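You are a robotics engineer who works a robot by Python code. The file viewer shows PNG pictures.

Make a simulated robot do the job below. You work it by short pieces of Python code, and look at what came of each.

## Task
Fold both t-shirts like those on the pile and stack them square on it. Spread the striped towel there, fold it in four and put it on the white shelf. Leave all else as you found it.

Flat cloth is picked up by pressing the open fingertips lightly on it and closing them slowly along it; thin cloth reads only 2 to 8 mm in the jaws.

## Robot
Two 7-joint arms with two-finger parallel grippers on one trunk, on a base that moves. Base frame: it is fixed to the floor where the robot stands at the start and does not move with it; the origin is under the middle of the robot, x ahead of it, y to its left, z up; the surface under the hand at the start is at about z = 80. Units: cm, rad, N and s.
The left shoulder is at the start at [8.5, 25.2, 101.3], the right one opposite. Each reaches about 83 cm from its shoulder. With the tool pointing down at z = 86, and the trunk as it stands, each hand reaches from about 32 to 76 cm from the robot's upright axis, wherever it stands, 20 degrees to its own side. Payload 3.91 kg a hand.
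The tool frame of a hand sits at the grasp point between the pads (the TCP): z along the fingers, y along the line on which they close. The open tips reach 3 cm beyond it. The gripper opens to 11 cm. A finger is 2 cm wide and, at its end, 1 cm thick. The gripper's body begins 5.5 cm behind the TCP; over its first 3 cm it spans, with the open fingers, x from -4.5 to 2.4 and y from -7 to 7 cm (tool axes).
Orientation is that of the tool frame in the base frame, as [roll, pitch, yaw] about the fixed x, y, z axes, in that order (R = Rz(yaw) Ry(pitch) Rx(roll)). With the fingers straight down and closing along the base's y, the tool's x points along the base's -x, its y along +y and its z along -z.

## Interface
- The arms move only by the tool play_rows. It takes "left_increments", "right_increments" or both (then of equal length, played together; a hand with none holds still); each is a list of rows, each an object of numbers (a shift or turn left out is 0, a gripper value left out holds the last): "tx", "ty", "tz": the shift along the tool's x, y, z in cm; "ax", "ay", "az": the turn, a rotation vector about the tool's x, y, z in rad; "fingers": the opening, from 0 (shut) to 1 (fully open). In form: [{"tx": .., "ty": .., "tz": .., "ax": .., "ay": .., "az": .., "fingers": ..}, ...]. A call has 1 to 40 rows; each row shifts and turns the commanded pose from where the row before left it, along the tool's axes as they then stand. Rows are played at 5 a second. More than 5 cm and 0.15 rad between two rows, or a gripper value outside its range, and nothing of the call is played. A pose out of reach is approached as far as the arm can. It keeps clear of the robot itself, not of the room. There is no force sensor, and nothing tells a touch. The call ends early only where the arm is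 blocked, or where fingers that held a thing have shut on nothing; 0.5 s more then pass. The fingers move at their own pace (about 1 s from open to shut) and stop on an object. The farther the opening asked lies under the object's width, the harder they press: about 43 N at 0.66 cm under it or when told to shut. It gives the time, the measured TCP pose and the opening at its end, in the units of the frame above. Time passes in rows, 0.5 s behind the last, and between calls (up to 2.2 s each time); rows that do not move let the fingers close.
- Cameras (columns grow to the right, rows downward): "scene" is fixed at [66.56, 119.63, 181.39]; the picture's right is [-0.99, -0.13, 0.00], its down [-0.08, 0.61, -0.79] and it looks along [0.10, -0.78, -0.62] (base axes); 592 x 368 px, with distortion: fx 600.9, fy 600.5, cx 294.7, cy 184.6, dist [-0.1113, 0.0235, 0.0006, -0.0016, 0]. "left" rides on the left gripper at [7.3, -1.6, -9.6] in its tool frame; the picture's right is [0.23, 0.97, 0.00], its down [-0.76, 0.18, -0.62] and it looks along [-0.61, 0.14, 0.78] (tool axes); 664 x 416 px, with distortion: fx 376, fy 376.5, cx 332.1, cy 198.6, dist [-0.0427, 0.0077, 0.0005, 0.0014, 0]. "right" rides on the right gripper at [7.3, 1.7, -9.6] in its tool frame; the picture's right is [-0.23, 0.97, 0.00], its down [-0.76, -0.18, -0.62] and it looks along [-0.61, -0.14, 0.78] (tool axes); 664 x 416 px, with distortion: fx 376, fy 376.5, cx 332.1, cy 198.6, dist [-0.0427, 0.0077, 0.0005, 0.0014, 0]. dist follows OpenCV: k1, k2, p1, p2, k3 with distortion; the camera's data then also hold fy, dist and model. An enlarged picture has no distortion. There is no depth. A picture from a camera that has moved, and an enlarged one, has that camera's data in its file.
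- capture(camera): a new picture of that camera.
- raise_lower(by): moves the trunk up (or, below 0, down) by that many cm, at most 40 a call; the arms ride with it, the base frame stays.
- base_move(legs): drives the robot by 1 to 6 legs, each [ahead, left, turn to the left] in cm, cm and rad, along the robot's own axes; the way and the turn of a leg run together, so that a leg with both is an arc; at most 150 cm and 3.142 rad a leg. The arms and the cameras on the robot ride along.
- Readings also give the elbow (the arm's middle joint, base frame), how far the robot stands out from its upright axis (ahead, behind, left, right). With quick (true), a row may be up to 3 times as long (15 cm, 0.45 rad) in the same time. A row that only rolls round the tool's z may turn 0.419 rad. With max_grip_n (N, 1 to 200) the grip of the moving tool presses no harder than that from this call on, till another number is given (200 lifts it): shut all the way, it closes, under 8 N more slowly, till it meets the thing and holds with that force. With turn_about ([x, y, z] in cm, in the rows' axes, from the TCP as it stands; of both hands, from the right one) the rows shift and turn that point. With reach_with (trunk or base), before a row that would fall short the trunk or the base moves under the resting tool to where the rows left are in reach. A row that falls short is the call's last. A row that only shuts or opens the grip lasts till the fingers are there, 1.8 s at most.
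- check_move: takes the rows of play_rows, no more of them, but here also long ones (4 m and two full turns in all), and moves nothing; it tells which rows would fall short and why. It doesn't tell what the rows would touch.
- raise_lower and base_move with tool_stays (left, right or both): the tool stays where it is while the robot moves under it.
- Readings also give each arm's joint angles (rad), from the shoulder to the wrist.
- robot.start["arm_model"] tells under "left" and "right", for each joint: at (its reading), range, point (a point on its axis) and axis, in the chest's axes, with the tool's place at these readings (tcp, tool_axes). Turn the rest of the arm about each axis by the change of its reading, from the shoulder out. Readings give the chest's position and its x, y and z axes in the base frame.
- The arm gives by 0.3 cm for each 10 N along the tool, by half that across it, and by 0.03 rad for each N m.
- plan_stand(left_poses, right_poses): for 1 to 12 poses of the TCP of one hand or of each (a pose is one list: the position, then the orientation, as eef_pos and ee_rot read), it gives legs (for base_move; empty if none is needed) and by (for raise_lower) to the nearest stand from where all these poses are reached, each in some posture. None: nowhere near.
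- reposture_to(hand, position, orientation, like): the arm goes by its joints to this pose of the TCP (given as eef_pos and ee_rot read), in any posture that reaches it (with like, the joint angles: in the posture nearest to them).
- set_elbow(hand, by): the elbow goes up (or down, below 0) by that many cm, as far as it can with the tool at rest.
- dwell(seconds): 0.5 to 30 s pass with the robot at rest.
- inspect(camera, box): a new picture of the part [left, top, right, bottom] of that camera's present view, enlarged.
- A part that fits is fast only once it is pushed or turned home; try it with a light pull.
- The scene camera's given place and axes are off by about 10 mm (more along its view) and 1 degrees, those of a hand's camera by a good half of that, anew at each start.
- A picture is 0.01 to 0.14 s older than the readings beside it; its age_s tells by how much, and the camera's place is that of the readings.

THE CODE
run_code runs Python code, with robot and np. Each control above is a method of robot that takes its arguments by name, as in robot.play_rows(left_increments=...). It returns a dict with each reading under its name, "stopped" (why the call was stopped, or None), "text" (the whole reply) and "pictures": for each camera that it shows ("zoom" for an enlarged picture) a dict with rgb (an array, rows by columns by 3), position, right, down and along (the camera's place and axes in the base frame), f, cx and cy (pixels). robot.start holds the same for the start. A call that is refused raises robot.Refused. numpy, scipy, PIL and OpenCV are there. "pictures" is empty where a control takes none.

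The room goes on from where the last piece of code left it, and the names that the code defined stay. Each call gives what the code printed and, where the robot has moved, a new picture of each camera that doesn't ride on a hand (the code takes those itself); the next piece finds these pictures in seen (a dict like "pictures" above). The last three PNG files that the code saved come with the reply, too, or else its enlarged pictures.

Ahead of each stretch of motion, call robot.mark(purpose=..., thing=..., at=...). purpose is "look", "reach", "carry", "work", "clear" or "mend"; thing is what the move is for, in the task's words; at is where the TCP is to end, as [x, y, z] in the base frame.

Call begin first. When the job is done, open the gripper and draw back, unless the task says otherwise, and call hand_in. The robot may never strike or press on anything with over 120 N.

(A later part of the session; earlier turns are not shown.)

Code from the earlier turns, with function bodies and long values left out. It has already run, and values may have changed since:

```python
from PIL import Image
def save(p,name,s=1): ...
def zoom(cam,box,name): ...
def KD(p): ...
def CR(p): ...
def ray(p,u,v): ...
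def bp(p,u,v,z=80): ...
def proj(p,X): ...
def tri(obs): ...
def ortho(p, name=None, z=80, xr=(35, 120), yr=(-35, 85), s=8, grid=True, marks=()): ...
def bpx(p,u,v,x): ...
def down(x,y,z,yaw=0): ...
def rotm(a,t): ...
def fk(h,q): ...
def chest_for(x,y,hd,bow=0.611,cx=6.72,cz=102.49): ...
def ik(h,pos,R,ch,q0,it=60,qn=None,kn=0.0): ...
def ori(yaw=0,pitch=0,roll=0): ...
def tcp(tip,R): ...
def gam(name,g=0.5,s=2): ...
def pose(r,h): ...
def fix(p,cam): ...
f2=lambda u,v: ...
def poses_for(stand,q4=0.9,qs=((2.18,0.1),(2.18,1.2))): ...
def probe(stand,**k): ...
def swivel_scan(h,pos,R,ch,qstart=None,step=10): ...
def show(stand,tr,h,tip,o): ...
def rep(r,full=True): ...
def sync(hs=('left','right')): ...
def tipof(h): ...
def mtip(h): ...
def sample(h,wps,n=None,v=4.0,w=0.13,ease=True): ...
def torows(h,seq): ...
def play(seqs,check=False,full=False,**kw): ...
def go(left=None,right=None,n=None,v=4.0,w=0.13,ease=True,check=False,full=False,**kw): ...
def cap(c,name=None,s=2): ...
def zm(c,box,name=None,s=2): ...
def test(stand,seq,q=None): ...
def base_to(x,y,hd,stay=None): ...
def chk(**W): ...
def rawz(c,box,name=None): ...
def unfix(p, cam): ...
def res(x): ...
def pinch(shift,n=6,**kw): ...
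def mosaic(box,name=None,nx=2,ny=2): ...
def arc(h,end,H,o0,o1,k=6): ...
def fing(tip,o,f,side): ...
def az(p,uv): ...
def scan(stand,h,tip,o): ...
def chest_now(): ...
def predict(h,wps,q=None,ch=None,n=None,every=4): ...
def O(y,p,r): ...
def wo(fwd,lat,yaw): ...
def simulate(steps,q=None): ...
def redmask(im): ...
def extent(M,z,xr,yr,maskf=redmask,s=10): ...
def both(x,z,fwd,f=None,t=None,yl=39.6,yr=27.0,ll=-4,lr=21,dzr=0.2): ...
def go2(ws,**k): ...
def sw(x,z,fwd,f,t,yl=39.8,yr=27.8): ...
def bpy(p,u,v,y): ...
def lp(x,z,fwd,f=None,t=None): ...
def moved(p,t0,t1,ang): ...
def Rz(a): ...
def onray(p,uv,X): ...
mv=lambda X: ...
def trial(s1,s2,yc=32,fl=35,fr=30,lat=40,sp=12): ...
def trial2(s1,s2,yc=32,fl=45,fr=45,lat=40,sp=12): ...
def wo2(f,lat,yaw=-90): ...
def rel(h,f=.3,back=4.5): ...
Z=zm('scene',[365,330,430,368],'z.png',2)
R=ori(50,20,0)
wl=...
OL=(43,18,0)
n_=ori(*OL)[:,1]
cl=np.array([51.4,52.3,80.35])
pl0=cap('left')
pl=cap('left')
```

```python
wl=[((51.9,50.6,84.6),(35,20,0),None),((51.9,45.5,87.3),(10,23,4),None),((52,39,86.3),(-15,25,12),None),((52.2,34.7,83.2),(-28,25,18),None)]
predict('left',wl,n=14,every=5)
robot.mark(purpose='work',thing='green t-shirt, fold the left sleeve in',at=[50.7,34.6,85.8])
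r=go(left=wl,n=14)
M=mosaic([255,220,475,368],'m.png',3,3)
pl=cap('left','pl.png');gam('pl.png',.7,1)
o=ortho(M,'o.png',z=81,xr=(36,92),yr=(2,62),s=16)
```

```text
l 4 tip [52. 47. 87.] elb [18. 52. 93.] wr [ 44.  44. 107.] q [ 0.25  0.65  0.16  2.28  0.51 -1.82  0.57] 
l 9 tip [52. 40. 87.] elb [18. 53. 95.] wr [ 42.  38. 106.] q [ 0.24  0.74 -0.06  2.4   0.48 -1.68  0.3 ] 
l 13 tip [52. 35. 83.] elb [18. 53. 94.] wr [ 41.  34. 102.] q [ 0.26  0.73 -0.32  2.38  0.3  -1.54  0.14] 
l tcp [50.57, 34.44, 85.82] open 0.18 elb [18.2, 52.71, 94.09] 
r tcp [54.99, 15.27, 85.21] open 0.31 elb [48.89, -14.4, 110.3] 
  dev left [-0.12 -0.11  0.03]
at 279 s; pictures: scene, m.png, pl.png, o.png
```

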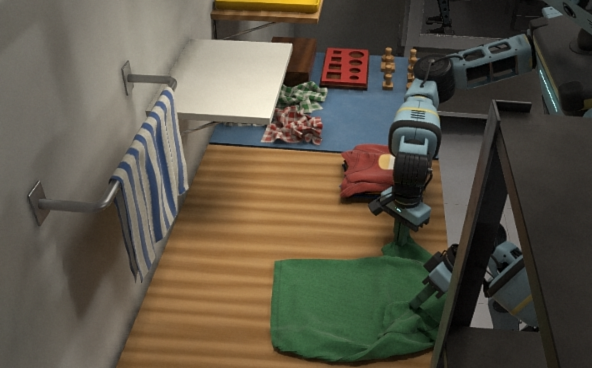

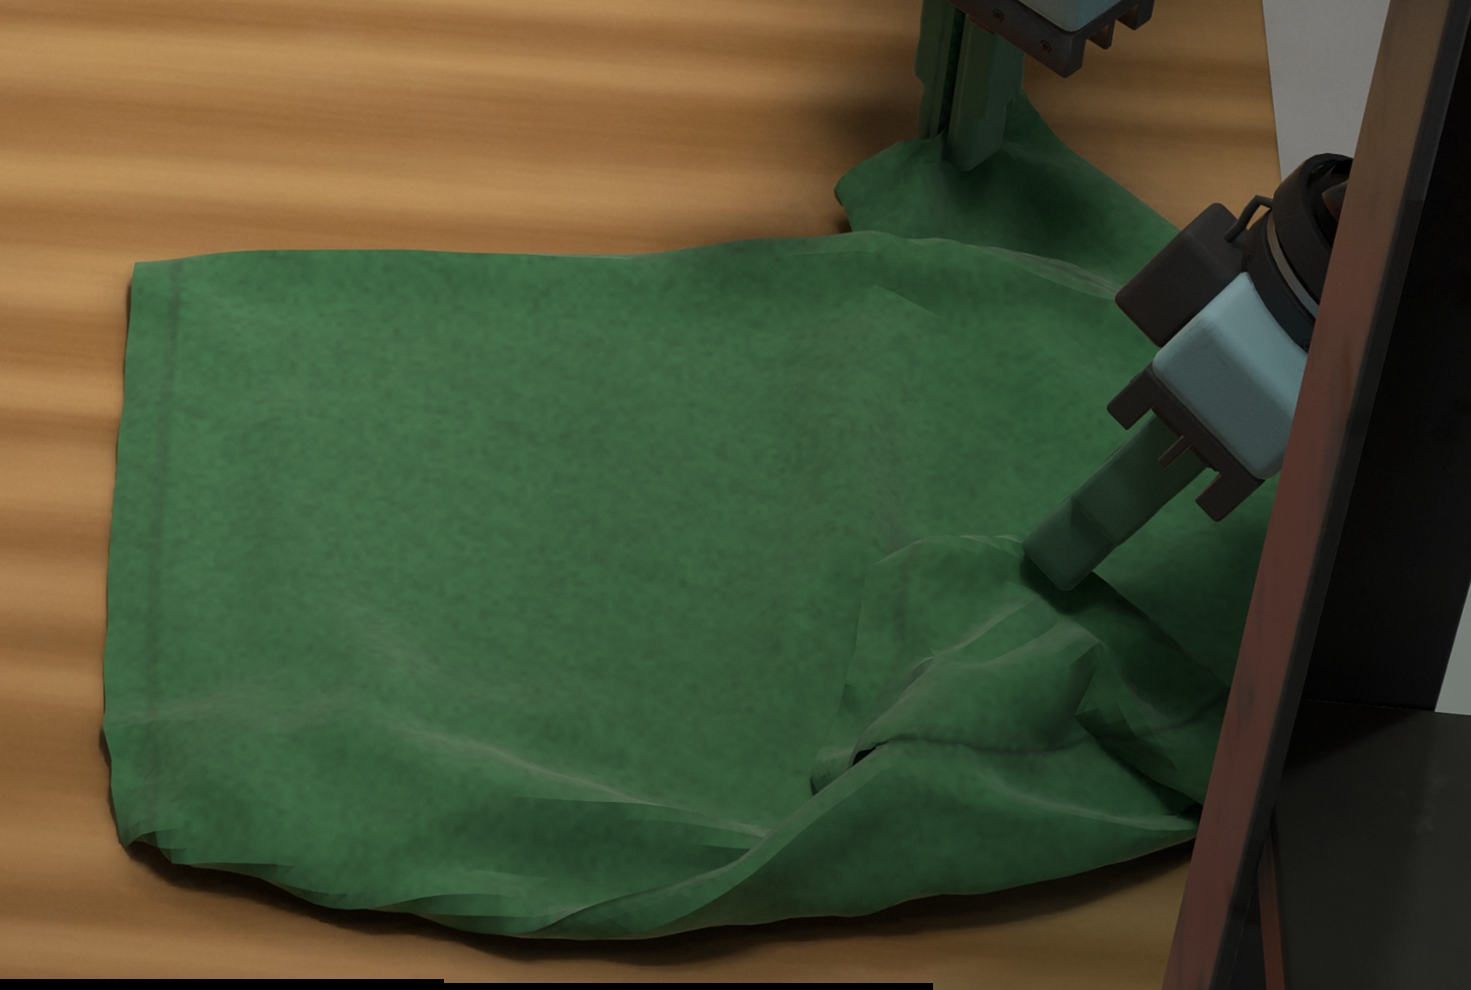

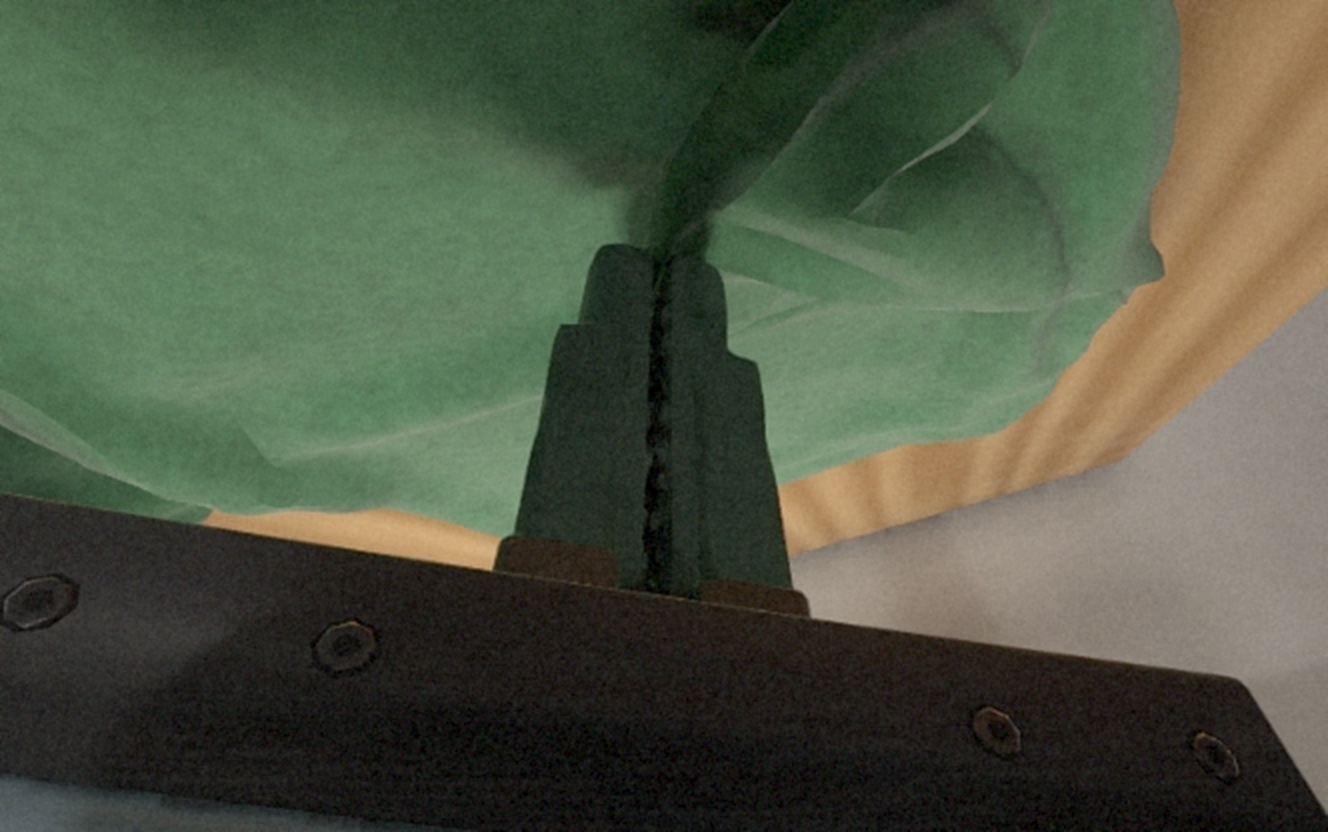

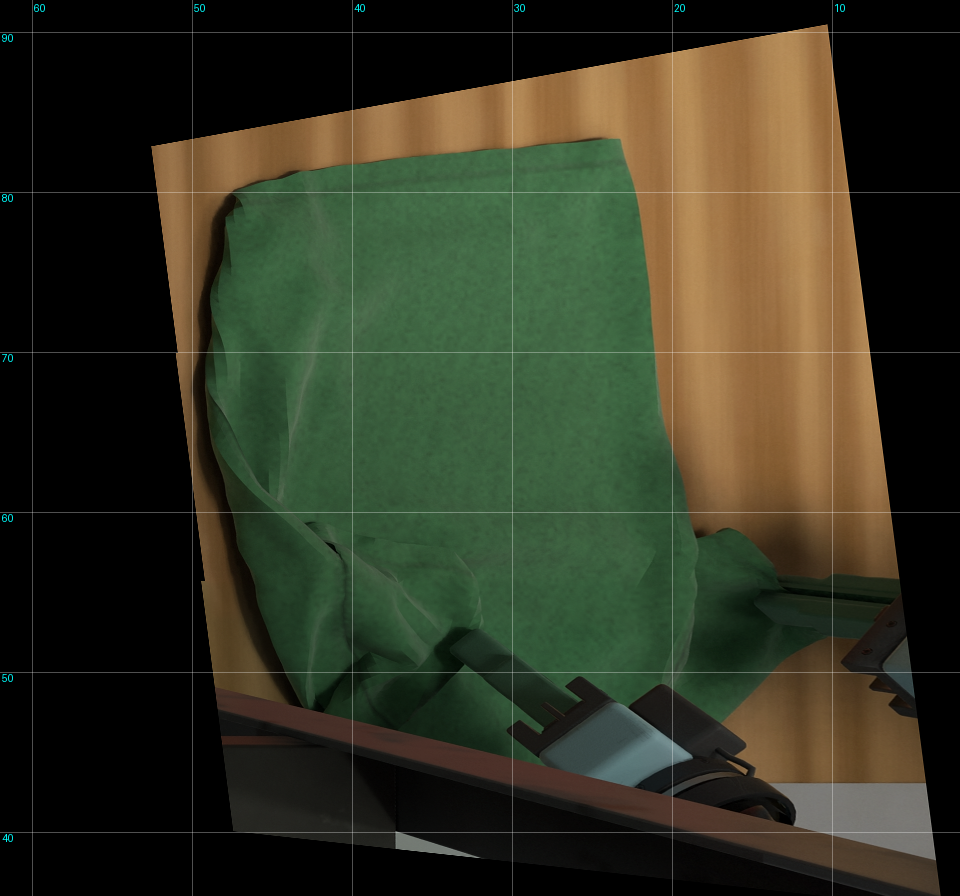

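```python
a=ortho(pl,'a.png',z=82,xr=(38,66),yr=(24,54),s=28);gam('a.png',.7,1)
print(tri([(M,1228,690),(pl,*f2(965,5))]))
print(tri([(M,1197,830),(pl,*f2(1178,60))]))
print(tri([(M,1078,715),(pl,*f2(980,120))]))
```

```text
(array([46.98, 39.83, 83.93]), [0.12001760080972644, 0.12001760080971915])
(array([48.76, 43.8 , 83.47]), [0.9504342677485872, 0.9504342677485905])
(array([51.25, 40.75, 82.8 ]), [0.3958016069428142, 0.3958016069428333])
at 279 s; pictures: a.png
```

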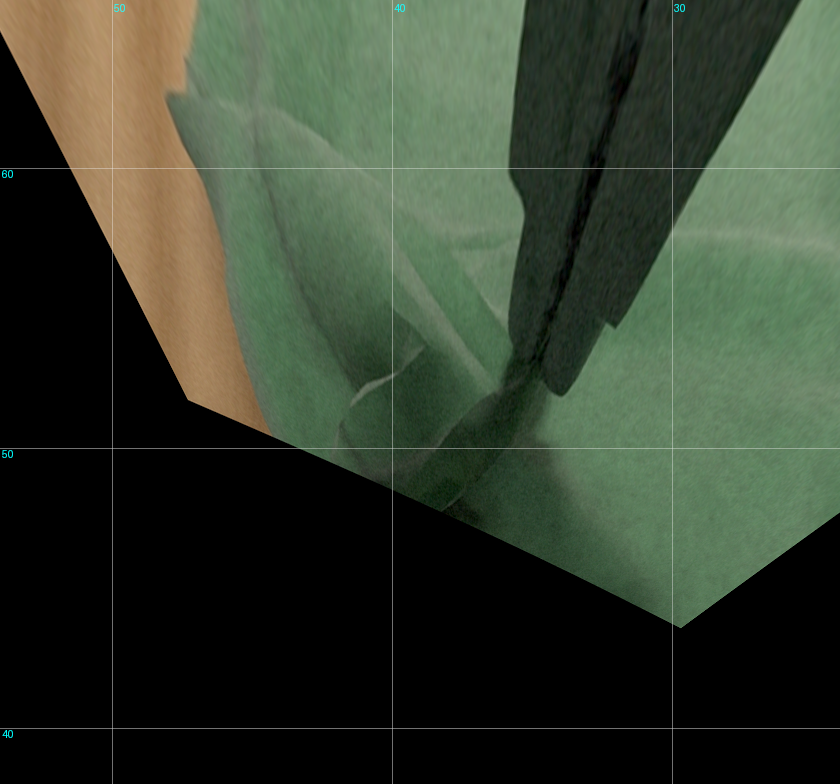

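```python
Z=zm('scene',[260,322,340,368],'z.png',2);gam('z.png',.4,1)
Z2=zm('scene',[255,245,315,305],'z2.png',2);gam('z2.png',.5,1)
```

```text
at 279 s; pictures: z.png, z2.png
```

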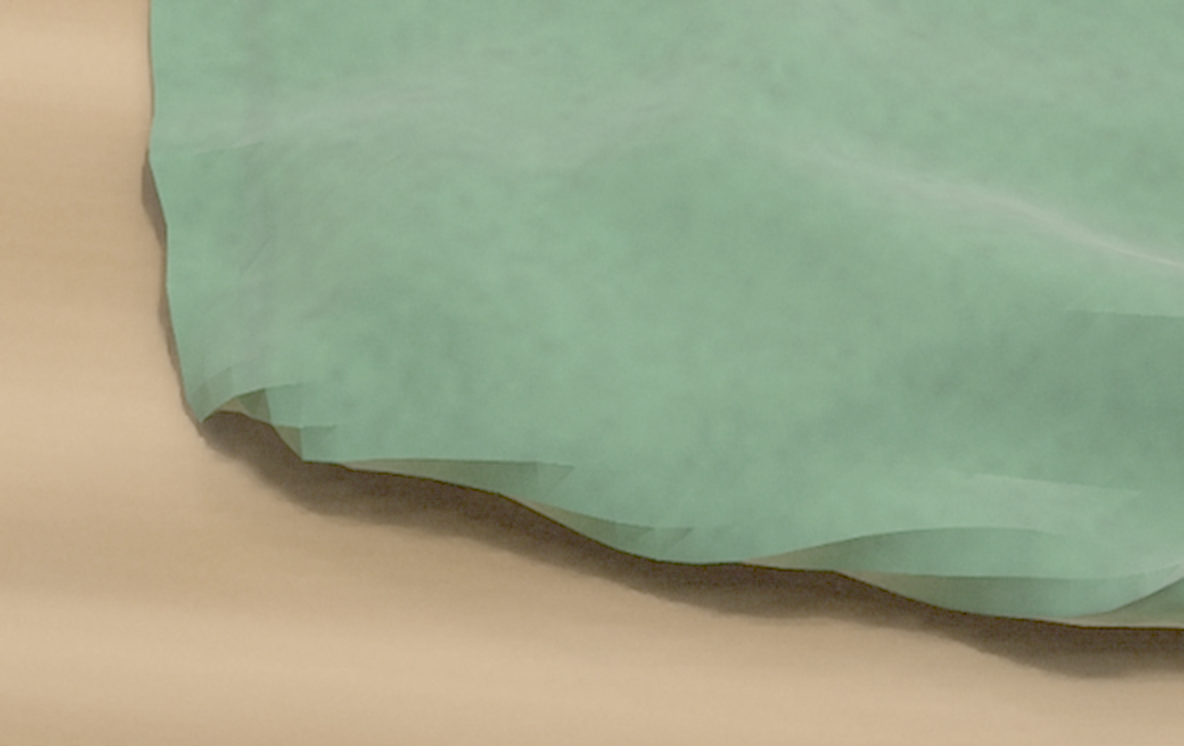

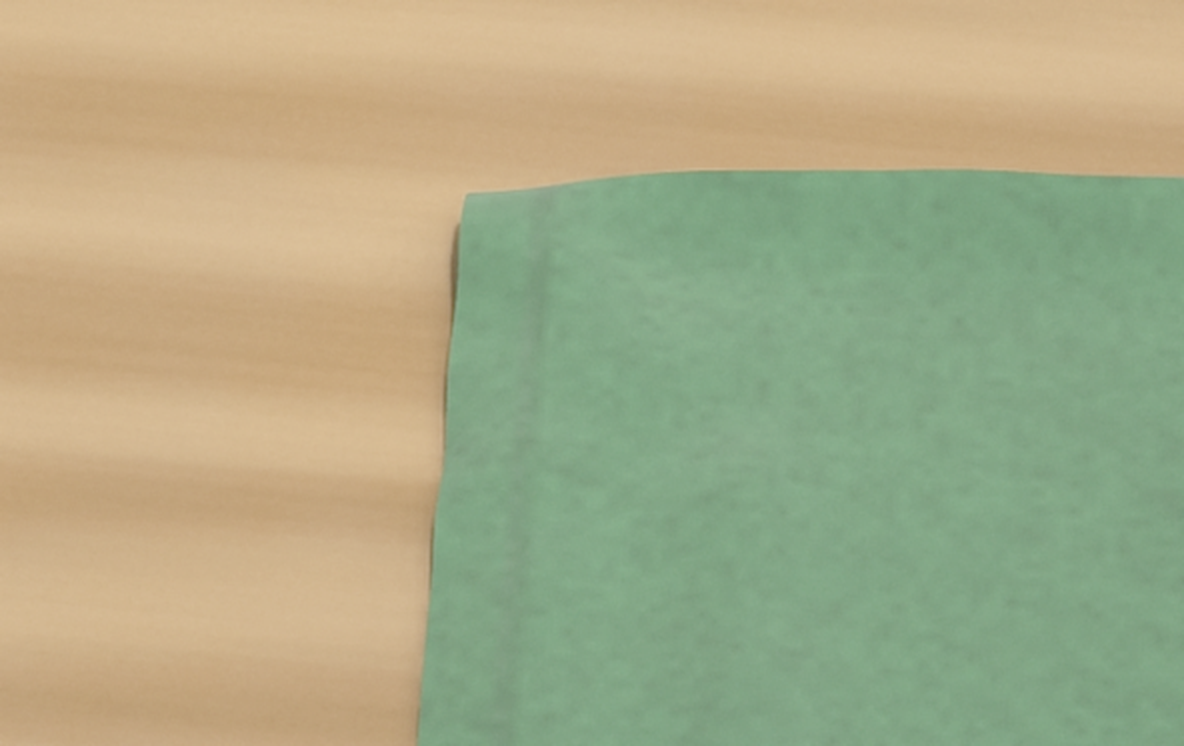

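```python
R=ori(-28,25,18);a=np.array([52.4,32.4,82.6]);yv=R[:,1]
print(yv)
wl=[(a,R,None,3.),(a-1.3*yv*np.array([1,1,0.3]),R,.24,6.5),(a+np.array([-0.5,-1.3,4]),R,.3,9.),((60,42,90),(-12,25,8),.3,13.),((65.5,48.3,86.5),(0,25,0),.3,16.)]
predict('left',wl,n=21,every=7)
robot.mark(purpose='work',thing='green t-shirt, fold the left side in',at=[64.2,48.3,89.2])
r=go(left=wl,n=21)
M=mosaic([255,220,475,368],'m.png',3,3)
pl=cap('left','pl.png');gam('pl.png',.7,1)
o=ortho(M,'o.png',z=81,xr=(36,92),yr=(2,62),s=16)
```

```text
[0.45 0.84 0.31]
l 6 tip [52. 32. 83.] elb [19. 51. 92.] wr [ 41.  31. 101.] q [ 0.31  0.66 -0.42  2.37  0.21 -1.59  0.16] 
l 13 tip [55. 36. 89.] elb [23. 51. 93.] wr [ 45.  35. 108.] q [ 0.45  0.65 -0.2   2.36  0.46 -1.79  0.18] 
l 20 tip [66. 48. 86.] elb [28. 51. 95.] wr [ 56.  48. 106.] q [ 0.62  0.63  0.02  1.81  0.62 -1.61  0.13] 
l tcp [64.21, 48.23, 89.31] open 3.34 elb [27.79, 50.6, 94.5] 
r tcp [55.0, 15.27, 85.21] open 0.31 elb [48.89, -14.4, 110.3]
at 284 s; pictures: scene, m.png, pl.png, o.png
```

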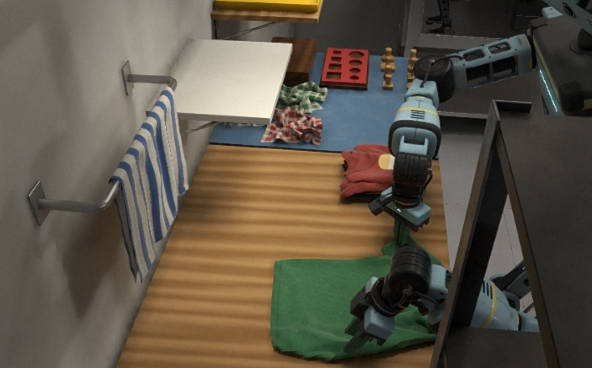

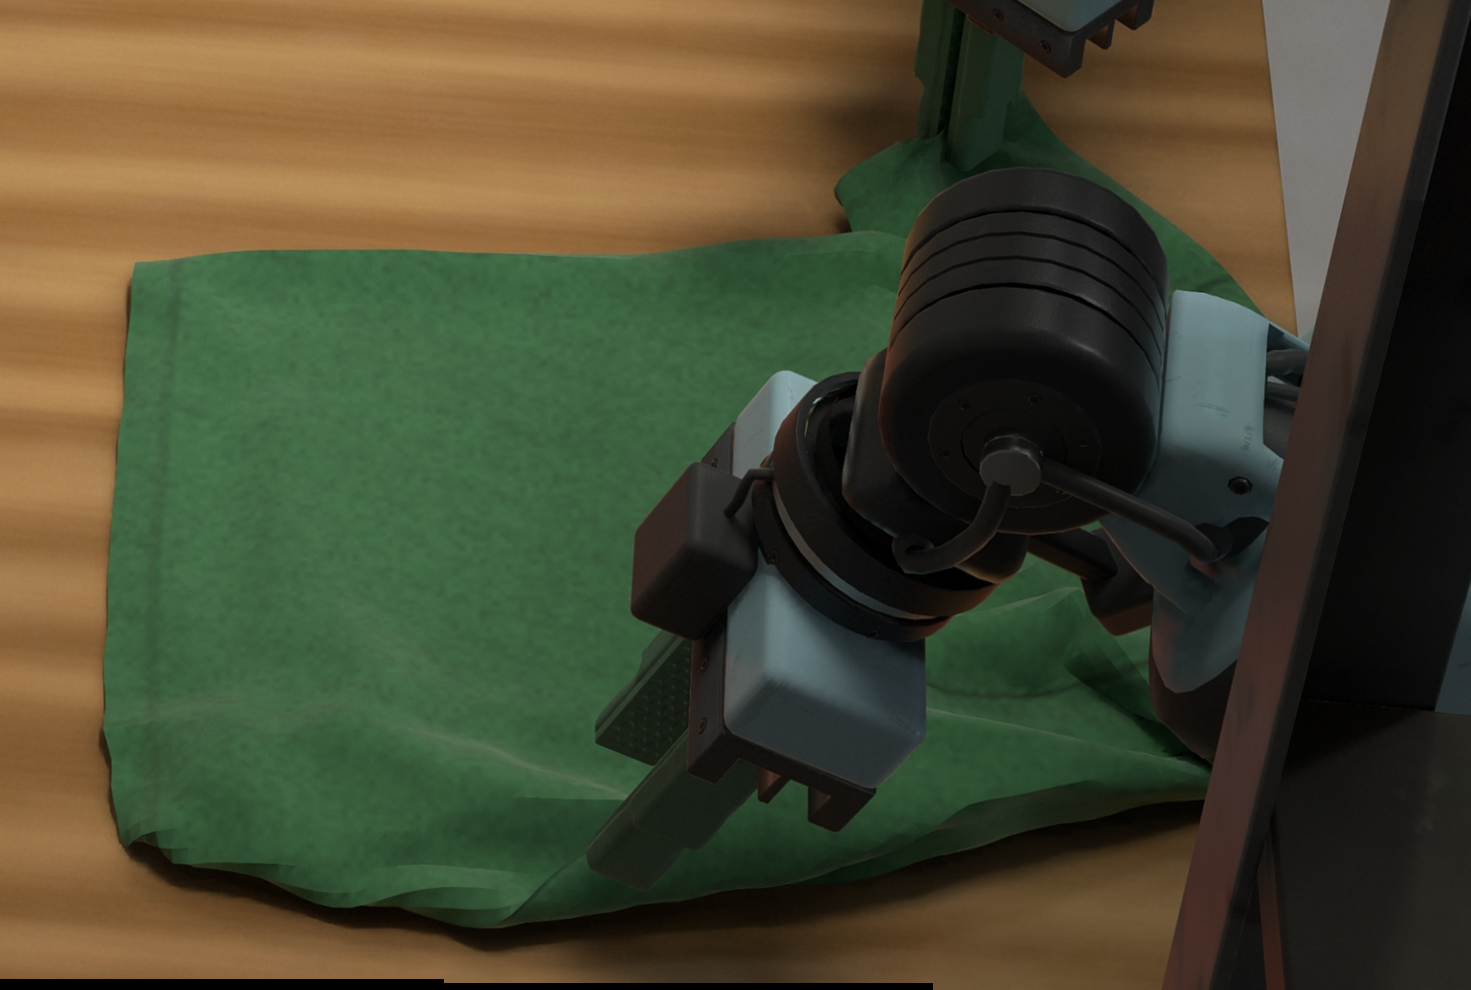

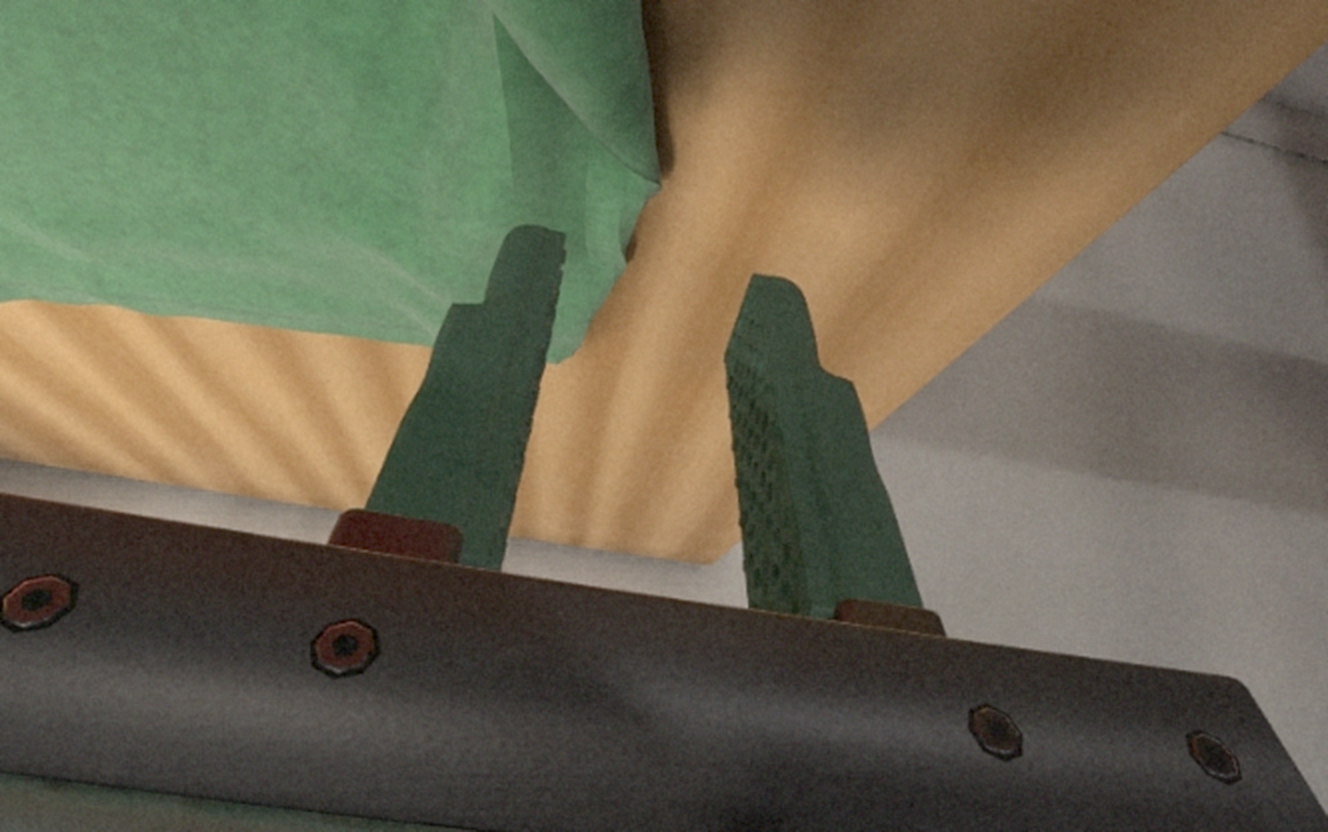

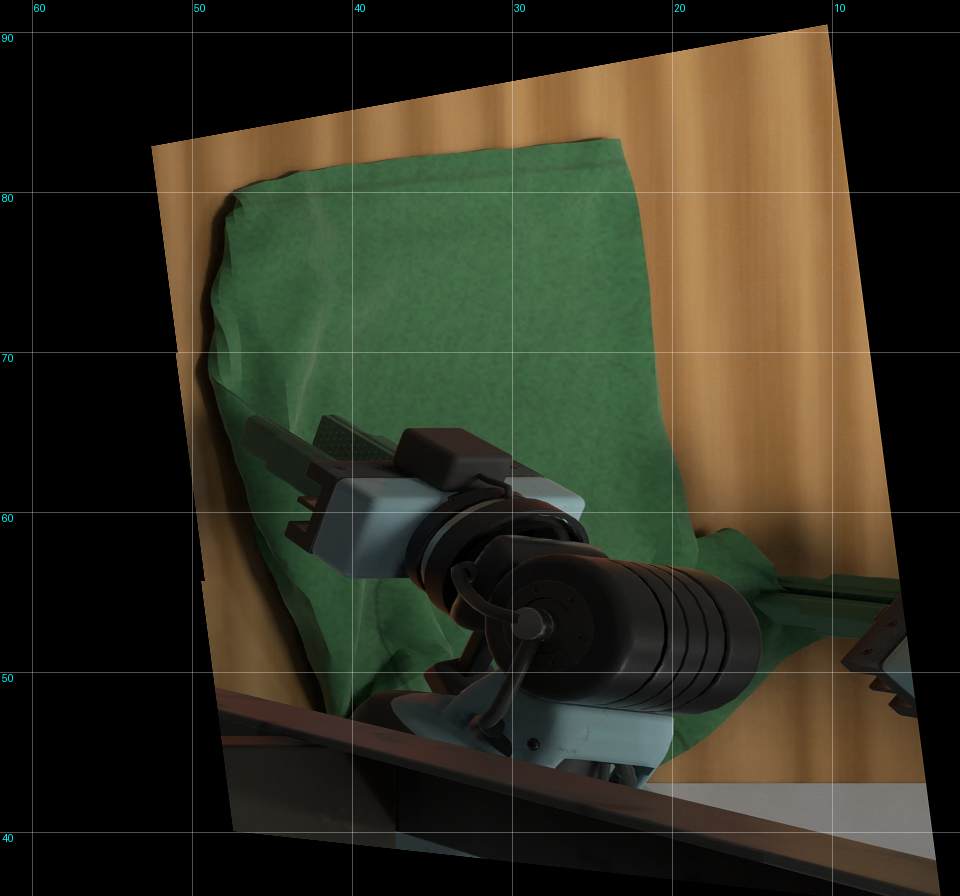

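```python
for st in [(22,14,8),(24,12,15),(22,12,12)]:
    steps=[(st,{}),
    (None,{'right':((55,22,87),ori(-175,0,0)),'left':((74,47,90),ori(0,28,0))}),
    (None,{'right':((55,34,82.5),ori(-210,0,10))}),
    (None,{'right':((66,26,92),ori(-110,10,0))}),
    (None,{'right':((80,24,80.6),ori(0,15,0))}),
    (None,{'right':((80,18,81.6),ori(0,15,0))}),
    (None,{'right':((80,29,82),ori(0,15,-15)),'left':((79,45,80.6),ori(0,25,0))}),
    ]
    simulate(steps);print()
```

```text
[22. 14.  8.] l [65.5 48.3 86.5] elb [30. 56. 91.] max [30. 56.] wr [ 56.  48. 106.] q [ 0.59  0.49 -0.2   2.12  0.49 -1.75  0.3 ] 
[22. 14.  8.] r [55.  15.2 82.2] elb [ 62. -14. 110.] max [ 62. -14.] wr [ 55.  15. 104.] q [ 1.65  0.34 -1.78  2.03 -1.95  1.42  1.05] 
[22. 14.  8.] l [74. 47. 90.] elb [38. 54. 93.] max [38. 56.] wr [ 64.  47. 109.] q [ 0.85  0.4  -0.29  1.88  0.45 -1.73  0.27] 
[22. 14.  8.] r [55. 22. 87.] elb [ 62.  -8. 110.] max [62. -8.] wr [ 55.  22. 109.] q [ 1.64  0.16 -1.62  1.9  -1.87  1.58  1.8 ] 
[22. 14.  8.] l [74. 47. 90.] elb [38. 54. 93.] max [38. 54.] wr [ 64.  47. 109.] q [ 0.85  0.4  -0.29  1.88  0.45 -1.73  0.27] 
[22. 14.  8.] r [55.  34.  82.5] elb [ 56.   7. 108.] max [62.  7.] wr [ 57.  37. 104.] q [ 1.54 -0.31 -1.62  1.16 -1.85  1.64  2.16] 
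[22. 14.  8.] l [74. 47. 90.] elb [38. 54. 93.] max [38. 54.] wr [ 64.  47. 109.] q [ 0.85  0.4  -0.29  1.88  0.45 -1.73  0.27] 
[22. 14.  8.] r [66. 26. 92.] elb [ 62.  -1. 115.] max [62.  6.] wr [ 67.  30. 114.] q [ 1.79 -0.06 -1.56  1.28 -1.66  1.72  0.26] 
[22. 14.  8.] l [74. 47. 90.] elb [38. 54. 93.] max [38. 54.] wr [ 64.  47. 109.] q [ 0.85  0.4  -0.29  1.88  0.45 -1.73  0.27] 
[22. 14.  8.] r [80.  24.  80.6] elb [ 61.  -2. 112.] max [62. -0.] wr [ 74.  24. 102.] q [ 1.72 -0.02 -1.82  1.03 -1.9   1.17 -1.83] 
[22. 14.  8.] l [74. 47. 90.] elb [38. 54. 93.] max [38. 54.] wr [ 64.  47. 109.] q [ 0.85  0.4  -0.29  1.88  0.45 -1.73  0.27] 
[22. 14.  8.] r [80.  18.  81.6] elb [ 63.  -9. 113.] max [63. -3.] wr [ 74.  18. 103.] q [ 1.76  0.18 -1.83  1.27 -1.92  1.18 -1.78] 
[22. 14.  8.] l [79.  45.  80.6] elb [40. 51. 93.] max [40. 54.] wr [ 70.  45. 101.] q [ 0.89  0.29 -0.39  1.51  0.36 -1.48  0.22] 
[22. 14.  8.] r [80. 29. 82.] elb [ 56.   9. 110.] max [63.  9.] wr [ 74.  32. 103.] q [ 1.6  -0.38 -1.57  0.45 -2.18  1.43 -2.09] ERR 3.0

[24. 12. 15.] l [65.5 48.3 86.5] elb [30. 54. 91.] max [30. 54.] wr [ 56.  48. 106.] q [ 0.67  0.45 -0.28  2.06  0.5  -1.74  0.23] 
[24. 12. 15.] r [55.  15.2 82.2] elb [ 67. -13. 109.] max [ 67. -13.] wr [ 55.  15. 104.] q [ 1.63  0.39 -1.79  2.13 -1.99  1.44  1.22] 
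[24. 12. 15.] l [74. 47. 90.] elb [38. 52. 94.] max [38. 54.] wr [ 64.  47. 109.] q [ 0.91  0.34 -0.36  1.82  0.46 -1.71  0.21] 
[24. 12. 15.] r [55. 22. 87.] elb [ 66.  -7. 109.] max [67. -7.] wr [ 55.  22. 109.] q [ 1.61  0.2  -1.61  1.98 -1.89  1.6   1.95] 
[24. 12. 15.] l [74. 47. 90.] elb [38. 52. 94.] max [38. 52.] wr [ 64.  47. 109.] q [ 0.91  0.34 -0.36  1.82  0.46 -1.71  0.21] 
[24. 12. 15.] r [55.  34.  82.5] elb [ 60.   7. 107.] max [66.  7.] wr [ 57.  37. 104.] q [ 1.52 -0.24 -1.59  1.25 -1.85  1.65  2.29] 
[24. 12. 15.] l [74. 47. 90.] elb [38. 52. 94.] max [38. 52.] wr [ 64.  47. 109.] q [ 0.91  0.34 -0.36  1.82  0.46 -1.71  0.21] 
[24. 12. 15.] r [66. 26. 92.] elb [ 66.  -1. 114.] max [66.  6.] wr [ 67.  30. 114.] q [ 1.77  0.05 -1.54  1.42 -1.66  1.73  0.42] 
[24. 12. 15.] l [74. 47. 90.] elb [38. 52. 94.] max [38. 52.] wr [ 64.  47. 109.] q [ 0.91  0.34 -0.36  1.82  0.46 -1.71  0.21] 
[24. 12. 15.] r [80.  24.  80.6] elb [ 67.  -4. 112.] max [67. -1.] wr [ 74.  24. 102.] q [ 1.73  0.13 -1.83  1.24 -1.94  1.21 -1.64] 
[24. 12. 15.] l [74. 47. 90.] elb [38. 52. 94.] max [38. 52.] wr [ 64.  47. 109.] q [ 0.91  0.34 -0.36  1.82  0.46 -1.71  0.21] 
[24. 12. 15.] r [80.  18.  81.6] elb [ 68. -10. 113.] max [68. -5.] wr [ 74.  18. 103.] q [ 1.77  0.32 -1.85  1.46 -1.97  1.21 -1.6 ] 
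[24. 12. 15.] l [79.  45.  80.6] elb [40. 49. 94.] max [40. 52.] wr [ 70.  45. 101.] q [ 0.94  0.23 -0.45  1.45  0.37 -1.46  0.16] 
[24. 12. 15.] r [80. 29. 82.] elb [ 61.   8. 112.] max [68.  8.] wr [ 74.  34. 103.] q [ 1.71 -0.28 -1.87  0.64 -1.85  1.42 -1.89] 

[22. 12. 12.] l [65.5 48.3 86.5] elb [30. 54. 92.] max [30. 54.] wr [ 56.  48. 106.] q [ 0.66  0.47 -0.24  2.03  0.51 -1.73  0.24] 
[22. 12. 12.] r [55.  15.2 82.2] elb [ 64. -14. 110.] max [ 64. -14.] wr [ 55.  15. 104.] q [ 1.64  0.36 -1.78  2.04 -1.95  1.43  1.11] 
[22. 12. 12.] l [74. 47. 90.] elb [37. 52. 94.] max [37. 54.] wr [ 64.  47. 109.] q [ 0.91  0.36 -0.33  1.8   0.46 -1.7   0.21] 
[22. 12. 12.] r [55. 22. 87.] elb [ 63.  -8. 110.] max [64. -8.] wr [ 55.  22. 109.] q [ 1.63  0.17 -1.61  1.89 -1.87  1.58  1.85] 
[22. 12. 12.] l [74. 47. 90.] elb [37. 52. 94.] max [37. 52.] wr [ 64.  47. 109.] q [ 0.91  0.36 -0.33  1.8   0.46 -1.7   0.21] 
[22. 12. 12.] r [55.  34.  82.5] elb [ 57.   7. 108.] max [63.  7.] wr [ 57.  37. 104.] q [ 1.54 -0.3  -1.6   1.14 -1.84  1.64  2.19] 
[22. 12. 12.] l [74. 47. 90.] elb [37. 52. 94.] max [37. 52.] wr [ 64.  47. 109.] q [ 0.91  0.36 -0.33  1.8   0.46 -1.7   0.21] 
[22. 12. 12.] r [66. 26. 92.] elb [ 63.  -1. 115.] max [63.  6.] wr [ 67.  30. 114.] q [ 1.79 -0.03 -1.55  1.29 -1.66  1.72  0.31] 
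[22. 12. 12.] l [74. 47. 90.] elb [37. 52. 94.] max [37. 52.] wr [ 64.  47. 109.] q [ 0.91  0.36 -0.33  1.8   0.46 -1.7   0.21] 
[22. 12. 12.] r [80.  24.  80.6] elb [ 63.  -3. 112.] max [63. -0.] wr [ 74.  24. 102.] q [ 1.72  0.03 -1.82  1.06 -1.91  1.19 -1.77] 
[22. 12. 12.] l [74. 47. 90.] elb [37. 52. 94.] max [37. 52.] wr [ 64.  47. 109.] q [ 0.91  0.36 -0.33  1.8   0.46 -1.7   0.21] 
[22. 12. 12.] r [80.  18.  81.6] elb [ 64.  -9. 113.] max [64. -4.] wr [ 74.  18. 103.] q [ 1.76  0.22 -1.83  1.31 -1.93  1.19 -1.72] 
[22. 12. 12.] l [79.  45.  80.6] elb [40. 49. 94.] max [40. 52.] wr [ 70.  45. 101.] q [ 0.95  0.25 -0.42  1.42  0.38 -1.44  0.16] 
[22. 12. 12.] r [80. 29. 82.] elb [ 56.   9. 110.] max [64.  9.] wr [ 74.  33. 103.] q [ 1.61 -0.38 -1.57  0.4  -2.16  1.43 -2.08] ERR 2.1
at 284 s; pictures: none, as the robot has not moved
```

```python
for st in [(26,14,17),(27,13,20)]:
    steps=[(st,{}),
    (None,{'right':((55,22,88),ori(-165,0,0)),'left':((73,52,95),ori(0,35,0))}),
    (None,{'right':((55,38.5,83.5),ori(-210,0,0))}),
    (None,{'right':((55,41,84),ori(-210,0,0))}),
    (None,{'right':((66,26,92),ori(-110,10,0))}),
    (None,{'right':((80,24,80.6),ori(0,15,0))}),
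    (None,{'right':((80,18,81.6),ori(0,15,0))}),
    (None,{'right':((80,29,82),ori(0,15,-15)),'left':((79,45,80.6),ori(0,25,0))}),
    ]
    simulate(steps);print()
```

```text
[26. 14. 17.] l [65.5 48.3 86.5] elb [30. 55. 91.] max [30. 55.] wr [ 56.  48. 106.] q [ 0.65  0.42 -0.34  2.11  0.47 -1.77  0.26] 
[26. 14. 17.] r [55.  15.2 82.2] elb [ 69. -12. 109.] max [ 69. -12.] wr [ 55.  15. 104.] q [ 1.61  0.46 -1.82  2.25 -2.04  1.46  1.31] 
[26. 14. 17.] l [73. 52. 95.] elb [37. 56. 94.] max [37. 56.] wr [ 60.  52. 113.] q [ 0.88  0.4  -0.27  1.99  0.53 -1.72  0.19] 
[26. 14. 17.] r [55. 22. 88.] elb [ 69.  -5. 110.] max [70. -5.] wr [ 55.  22. 110.] q [ 1.63  0.27 -1.62  2.12 -1.88  1.61  1.89] 
[26. 14. 17.] l [73. 52. 95.] elb [37. 56. 94.] max [37. 56.] wr [ 60.  52. 113.] q [ 0.88  0.4  -0.27  1.99  0.53 -1.72  0.19] 
[26. 14. 17.] r [55.  38.5 83.5] elb [ 63.   9. 106.] max [69.  9.] wr [ 55.  39. 105.] q [ 1.51 -0.19 -1.58  1.43 -1.99  1.59  2.44] 
[26. 14. 17.] l [73. 52. 95.] elb [37. 56. 94.] max [37. 56.] wr [ 60.  52. 113.] q [ 0.88  0.4  -0.27  1.99  0.53 -1.72  0.19] 
[26. 14. 17.] r [55. 41. 84.] elb [ 62.  11. 107.] max [63. 11.] wr [ 55.  41. 106.] q [ 1.52 -0.27 -1.57  1.31 -1.98  1.58  2.4 ] 
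[26. 14. 17.] l [73. 52. 95.] elb [37. 56. 94.] max [37. 56.] wr [ 60.  52. 113.] q [ 0.88  0.4  -0.27  1.99  0.53 -1.72  0.19] 
[26. 14. 17.] r [66. 26. 92.] elb [ 70.  -1. 114.] max [70.  9.] wr [ 67.  30. 114.] q [ 1.76  0.15 -1.54  1.61 -1.65  1.73  0.53] 
[26. 14. 17.] l [73. 52. 95.] elb [37. 56. 94.] max [37. 56.] wr [ 60.  52. 113.] q [ 0.88  0.4  -0.27  1.99  0.53 -1.72  0.19] 
[26. 14. 17.] r [80.  24.  80.6] elb [ 70.  -5. 113.] max [70. -1.] wr [ 74.  24. 102.] q [ 1.75  0.25 -1.86  1.44 -1.98  1.23 -1.52] 
[26. 14. 17.] l [73. 52. 95.] elb [37. 56. 94.] max [37. 56.] wr [ 60.  52. 113.] q [ 0.88  0.4  -0.27  1.99  0.53 -1.72  0.19] 
[26. 14. 17.] r [80.  18.  81.6] elb [ 71. -11. 114.] max [71. -5.] wr [ 74.  18. 103.] q [ 1.79  0.43 -1.88  1.63 -2.01  1.22 -1.5 ] 
[26. 14. 17.] l [79.  45.  80.6] elb [40. 50. 93.] max [40. 56.] wr [ 70.  45. 101.] q [ 0.91  0.19 -0.49  1.51  0.34 -1.49  0.19] 
[26. 14. 17.] r [80. 29. 82.] elb [ 67.   6. 113.] max [71.  6.] wr [ 74.  35. 103.] q [ 1.75 -0.09 -1.88  0.99 -1.86  1.45 -1.7 ] 

[27. 13. 20.] l [65.5 48.3 86.5] elb [30. 54. 91.] max [30. 54.] wr [ 56.  48. 106.] q [ 0.68  0.41 -0.36  2.09  0.48 -1.76  0.23] 
[27. 13. 20.] r [55.  15.2 82.2] elb [ 71. -11. 109.] max [ 71. -11.] wr [ 55.  15. 104.] q [ 1.6   0.46 -1.82  2.27 -2.05  1.47  1.39] 
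[27. 13. 20.] l [73. 52. 95.] elb [36. 55. 94.] max [36. 55.] wr [ 60.  52. 113.] q [ 0.9   0.38 -0.3   1.96  0.54 -1.71  0.16] 
[27. 13. 20.] r [55. 22. 88.] elb [ 71.  -4. 109.] max [72. -4.] wr [ 55.  22. 110.] q [ 1.62  0.27 -1.61  2.15 -1.89  1.63  1.96] 
[27. 13. 20.] l [73. 52. 95.] elb [36. 55. 94.] max [36. 55.] wr [ 60.  52. 113.] q [ 0.9   0.38 -0.3   1.96  0.54 -1.71  0.16] 
[27. 13. 20.] r [55.  38.5 83.5] elb [ 64.   9. 106.] max [71.  9.] wr [ 55.  39. 105.] q [ 1.5  -0.18 -1.57  1.45 -2.    1.6   2.49] 
[27. 13. 20.] l [73. 52. 95.] elb [36. 55. 94.] max [36. 55.] wr [ 60.  52. 113.] q [ 0.9   0.38 -0.3   1.96  0.54 -1.71  0.16] 
[27. 13. 20.] r [55. 41. 84.] elb [ 63.  11. 107.] max [64. 11.] wr [ 55.  41. 106.] q [ 1.51 -0.25 -1.56  1.33 -1.99  1.59  2.45] 
[27. 13. 20.] l [73. 52. 95.] elb [36. 55. 94.] max [36. 55.] wr [ 60.  52. 113.] q [ 0.9   0.38 -0.3   1.96  0.54 -1.71  0.16] 
[27. 13. 20.] r [66. 26. 92.] elb [ 72.  -1. 114.] max [72. 10.] wr [ 67.  30. 114.] q [ 1.75  0.19 -1.53  1.65 -1.64  1.73  0.6 ] 
[27. 13. 20.] l [73. 52. 95.] elb [36. 55. 94.] max [36. 55.] wr [ 60.  52. 113.] q [ 0.9   0.38 -0.3   1.96  0.54 -1.71  0.16] 
[27. 13. 20.] r [80.  24.  80.6] elb [ 72.  -5. 113.] max [72. -1.] wr [ 74.  24. 102.] q [ 1.75  0.3  -1.86  1.5  -2.    1.24 -1.44] 
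[27. 13. 20.] l [73. 52. 95.] elb [36. 55. 94.] max [36. 55.] wr [ 60.  52. 113.] q [ 0.9   0.38 -0.3   1.96  0.54 -1.71  0.16] 
[27. 13. 20.] r [80.  18.  81.6] elb [ 73. -11. 114.] max [73. -6.] wr [ 74.  18. 103.] q [ 1.78  0.48 -1.88  1.7  -2.03  1.24 -1.43] 
[27. 13. 20.] l [79.  45.  80.6] elb [40. 49. 93.] max [40. 55.] wr [ 70.  45. 101.] q [ 0.93  0.17 -0.52  1.49  0.35 -1.48  0.17] 
[27. 13. 20.] r [80. 29. 82.] elb [ 69.   6. 113.] max [73.  6.] wr [ 74.  35. 103.] q [ 1.76 -0.04 -1.88  1.07 -1.86  1.47 -1.62]
at 284 s; pictures: none, as the robot has not moved
```

```python
robot.mark(purpose='work',thing='green t-shirt, fold the right sleeve in',at=[55,15.2,85.2])
r=base_to(26,12.5,18,stay='both')
print(mtip('left'),mtip('right'))
M=mosaic([255,220,475,368],'m.png',3,3)
pr=cap('right','pr.png');gam('pr.png',.7,1)
```

```text
l tcp [63.74, 48.3, 89.27] open 3.34 elb [29.51, 54.1, 91.2] q [0.656, 0.424, -0.34, 2.087, 0.482, -1.744, 0.244]
r tcp [54.67, 15.24, 85.2] open 0.31 elb [69.7, -11.2, 109.41] q [1.613, 0.435, -1.833, 2.225, -2.033, 1.443, 1.337]
t 287.9 base [25.67, 13.1, 0.319] chest [28.25, 13.64, 120.35] [0.8922, 0.2951, -0.342] out [50.0, 28.0, 46.0, 43.0] [-45.4, 6.0]
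[65.02 48.31 86.56] [54.67 15.24 82.2 ]
at 288 s; pictures: scene, m.png, pr.png
```

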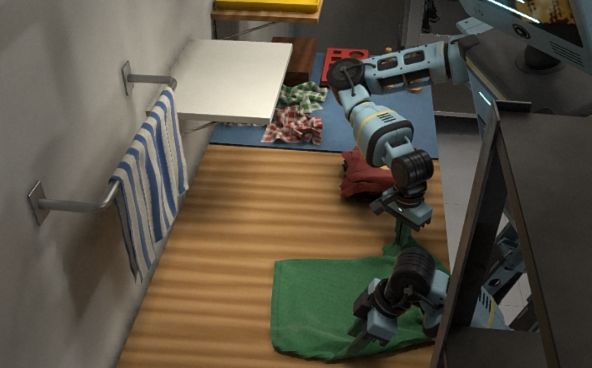

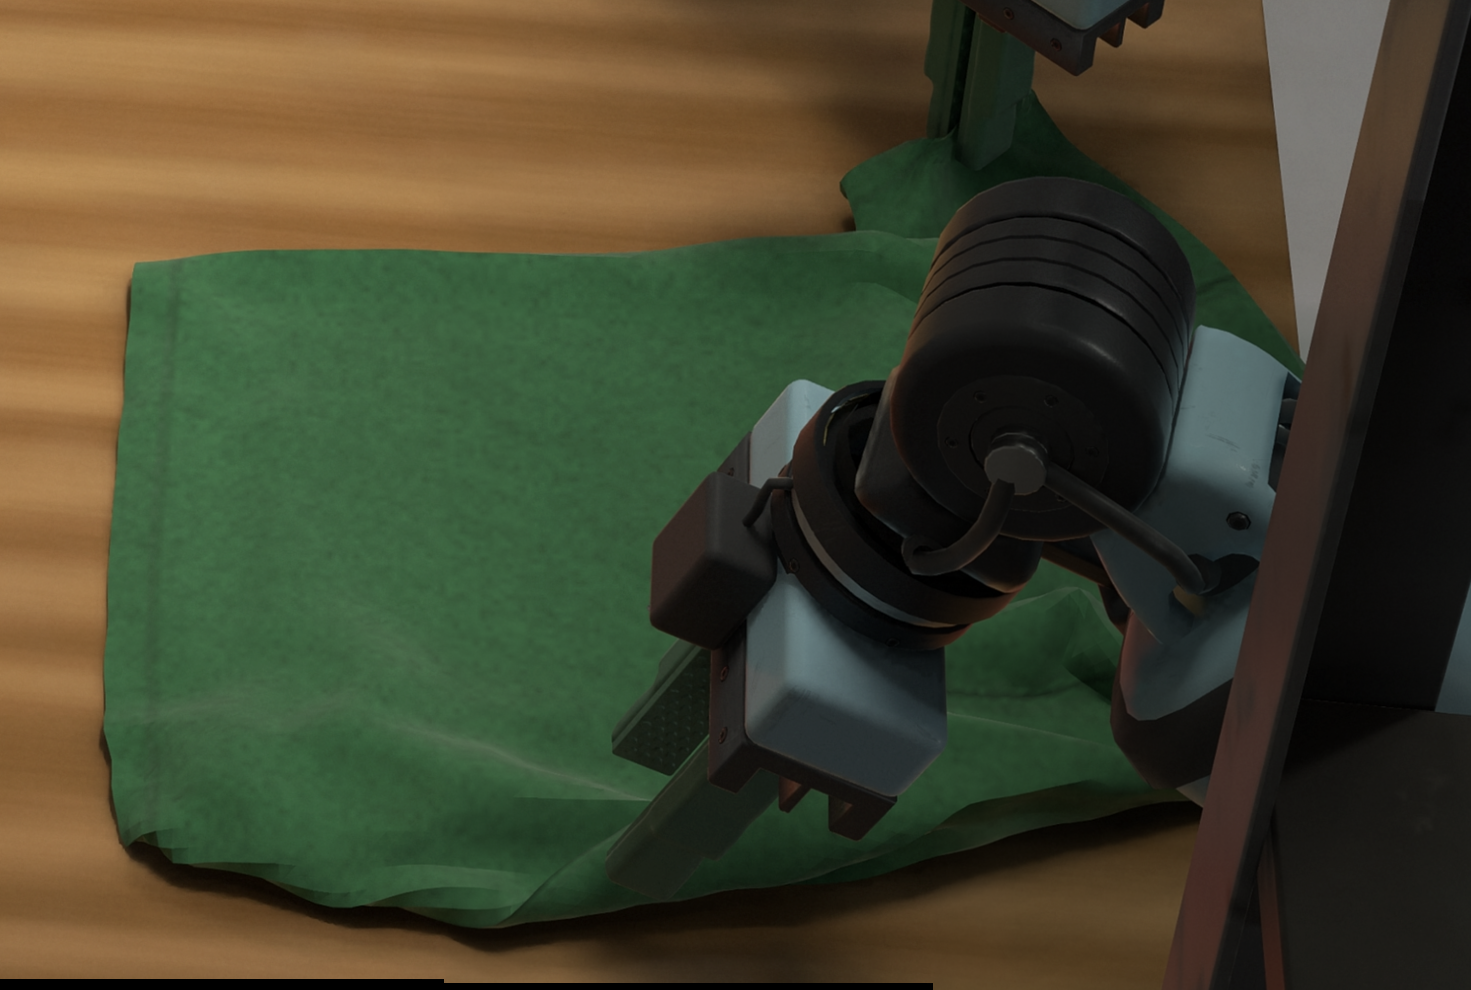

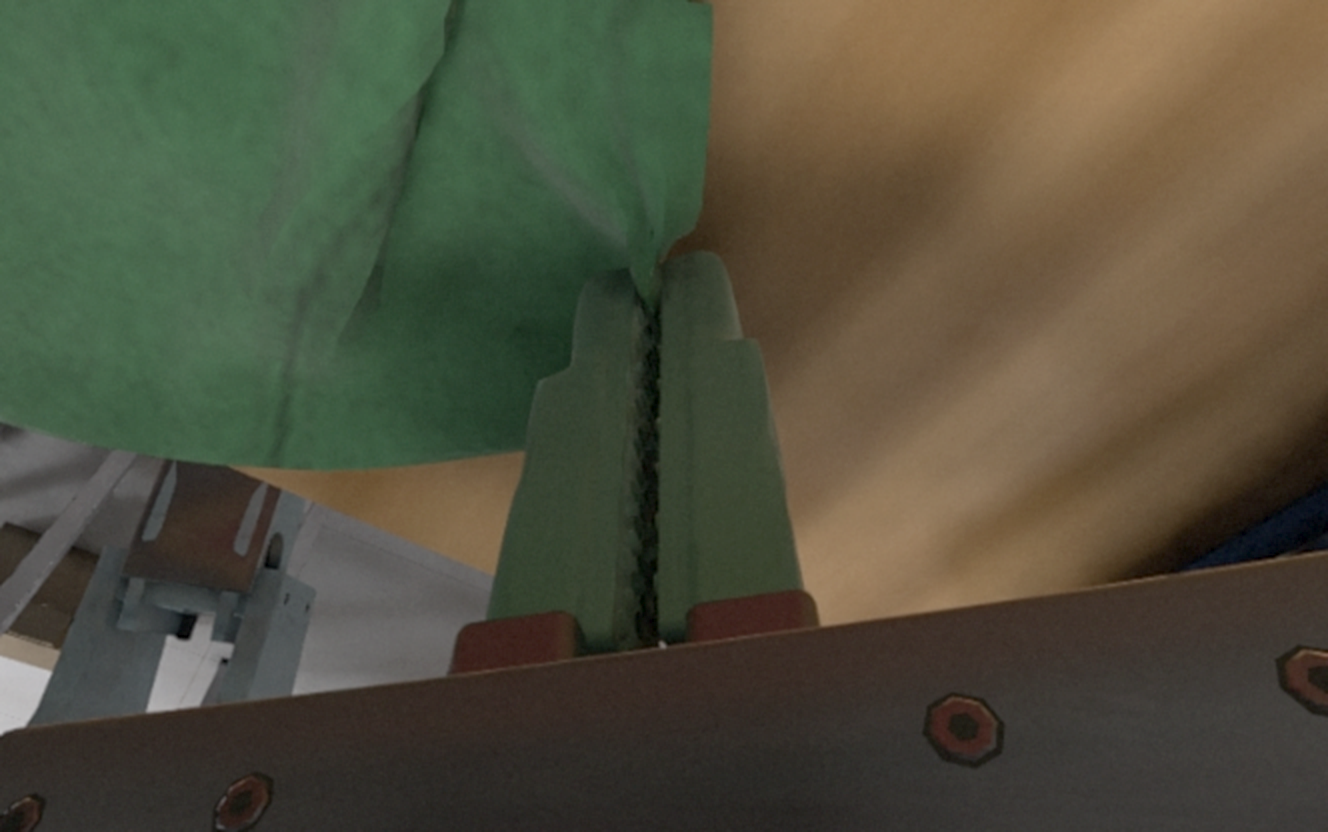

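```python
wr=[((54.6,17,86),(-145,0,0),None,3.),((54.2,23,88.8),(-175,0,0),None,7.),((53.7,31,88),(-200,0,0),None,11.),((53.3,36.5,84.6),(-212,0,0),None,14.)]
wl=[((73,52,95),(0,35,0),None,8.),((73,52,95),(0,35,0),None,14.)]
predict('right',wr,n=18,every=6)
robot.mark(purpose='work',thing='green t-shirt, fold the right sleeve in',at=[53.3,36.5,87.6])
r=go(left=wl,right=wr,n=18)
M=mosaic([255,220,475,368],'m.png',3,3)
pr=cap('right','pr.png');gam('pr.png',.7,1)
o=ortho(M,'o.png',z=81,xr=(36,92),yr=(2,62),s=16)
```

```text
r 5 tip [55. 18. 87.] elb [ 70.  -8. 110.] wr [ 55.  18. 109.] q [ 1.64  0.35 -1.68  2.21 -1.9   1.56  1.74] 
r 11 tip [54. 28. 88.] elb [ 68.   1. 109.] wr [ 54.  28. 110.] q [ 1.6   0.07 -1.58  1.89 -1.88  1.64  2.35] 
r 17 tip [53. 36. 85.] elb [ 64.   7. 107.] wr [ 53.  37. 107.] q [ 1.53 -0.16 -1.6   1.53 -1.96  1.59  2.56] 
l tcp [71.29, 51.99, 97.5] open 3.34 elb [35.99, 55.39, 94.6] 
r tcp [53.3, 36.54, 87.57] open 0.31 elb [63.59, 7.5, 106.9]
at 292 s; pictures: scene, m.png, pr.png, o.png
```

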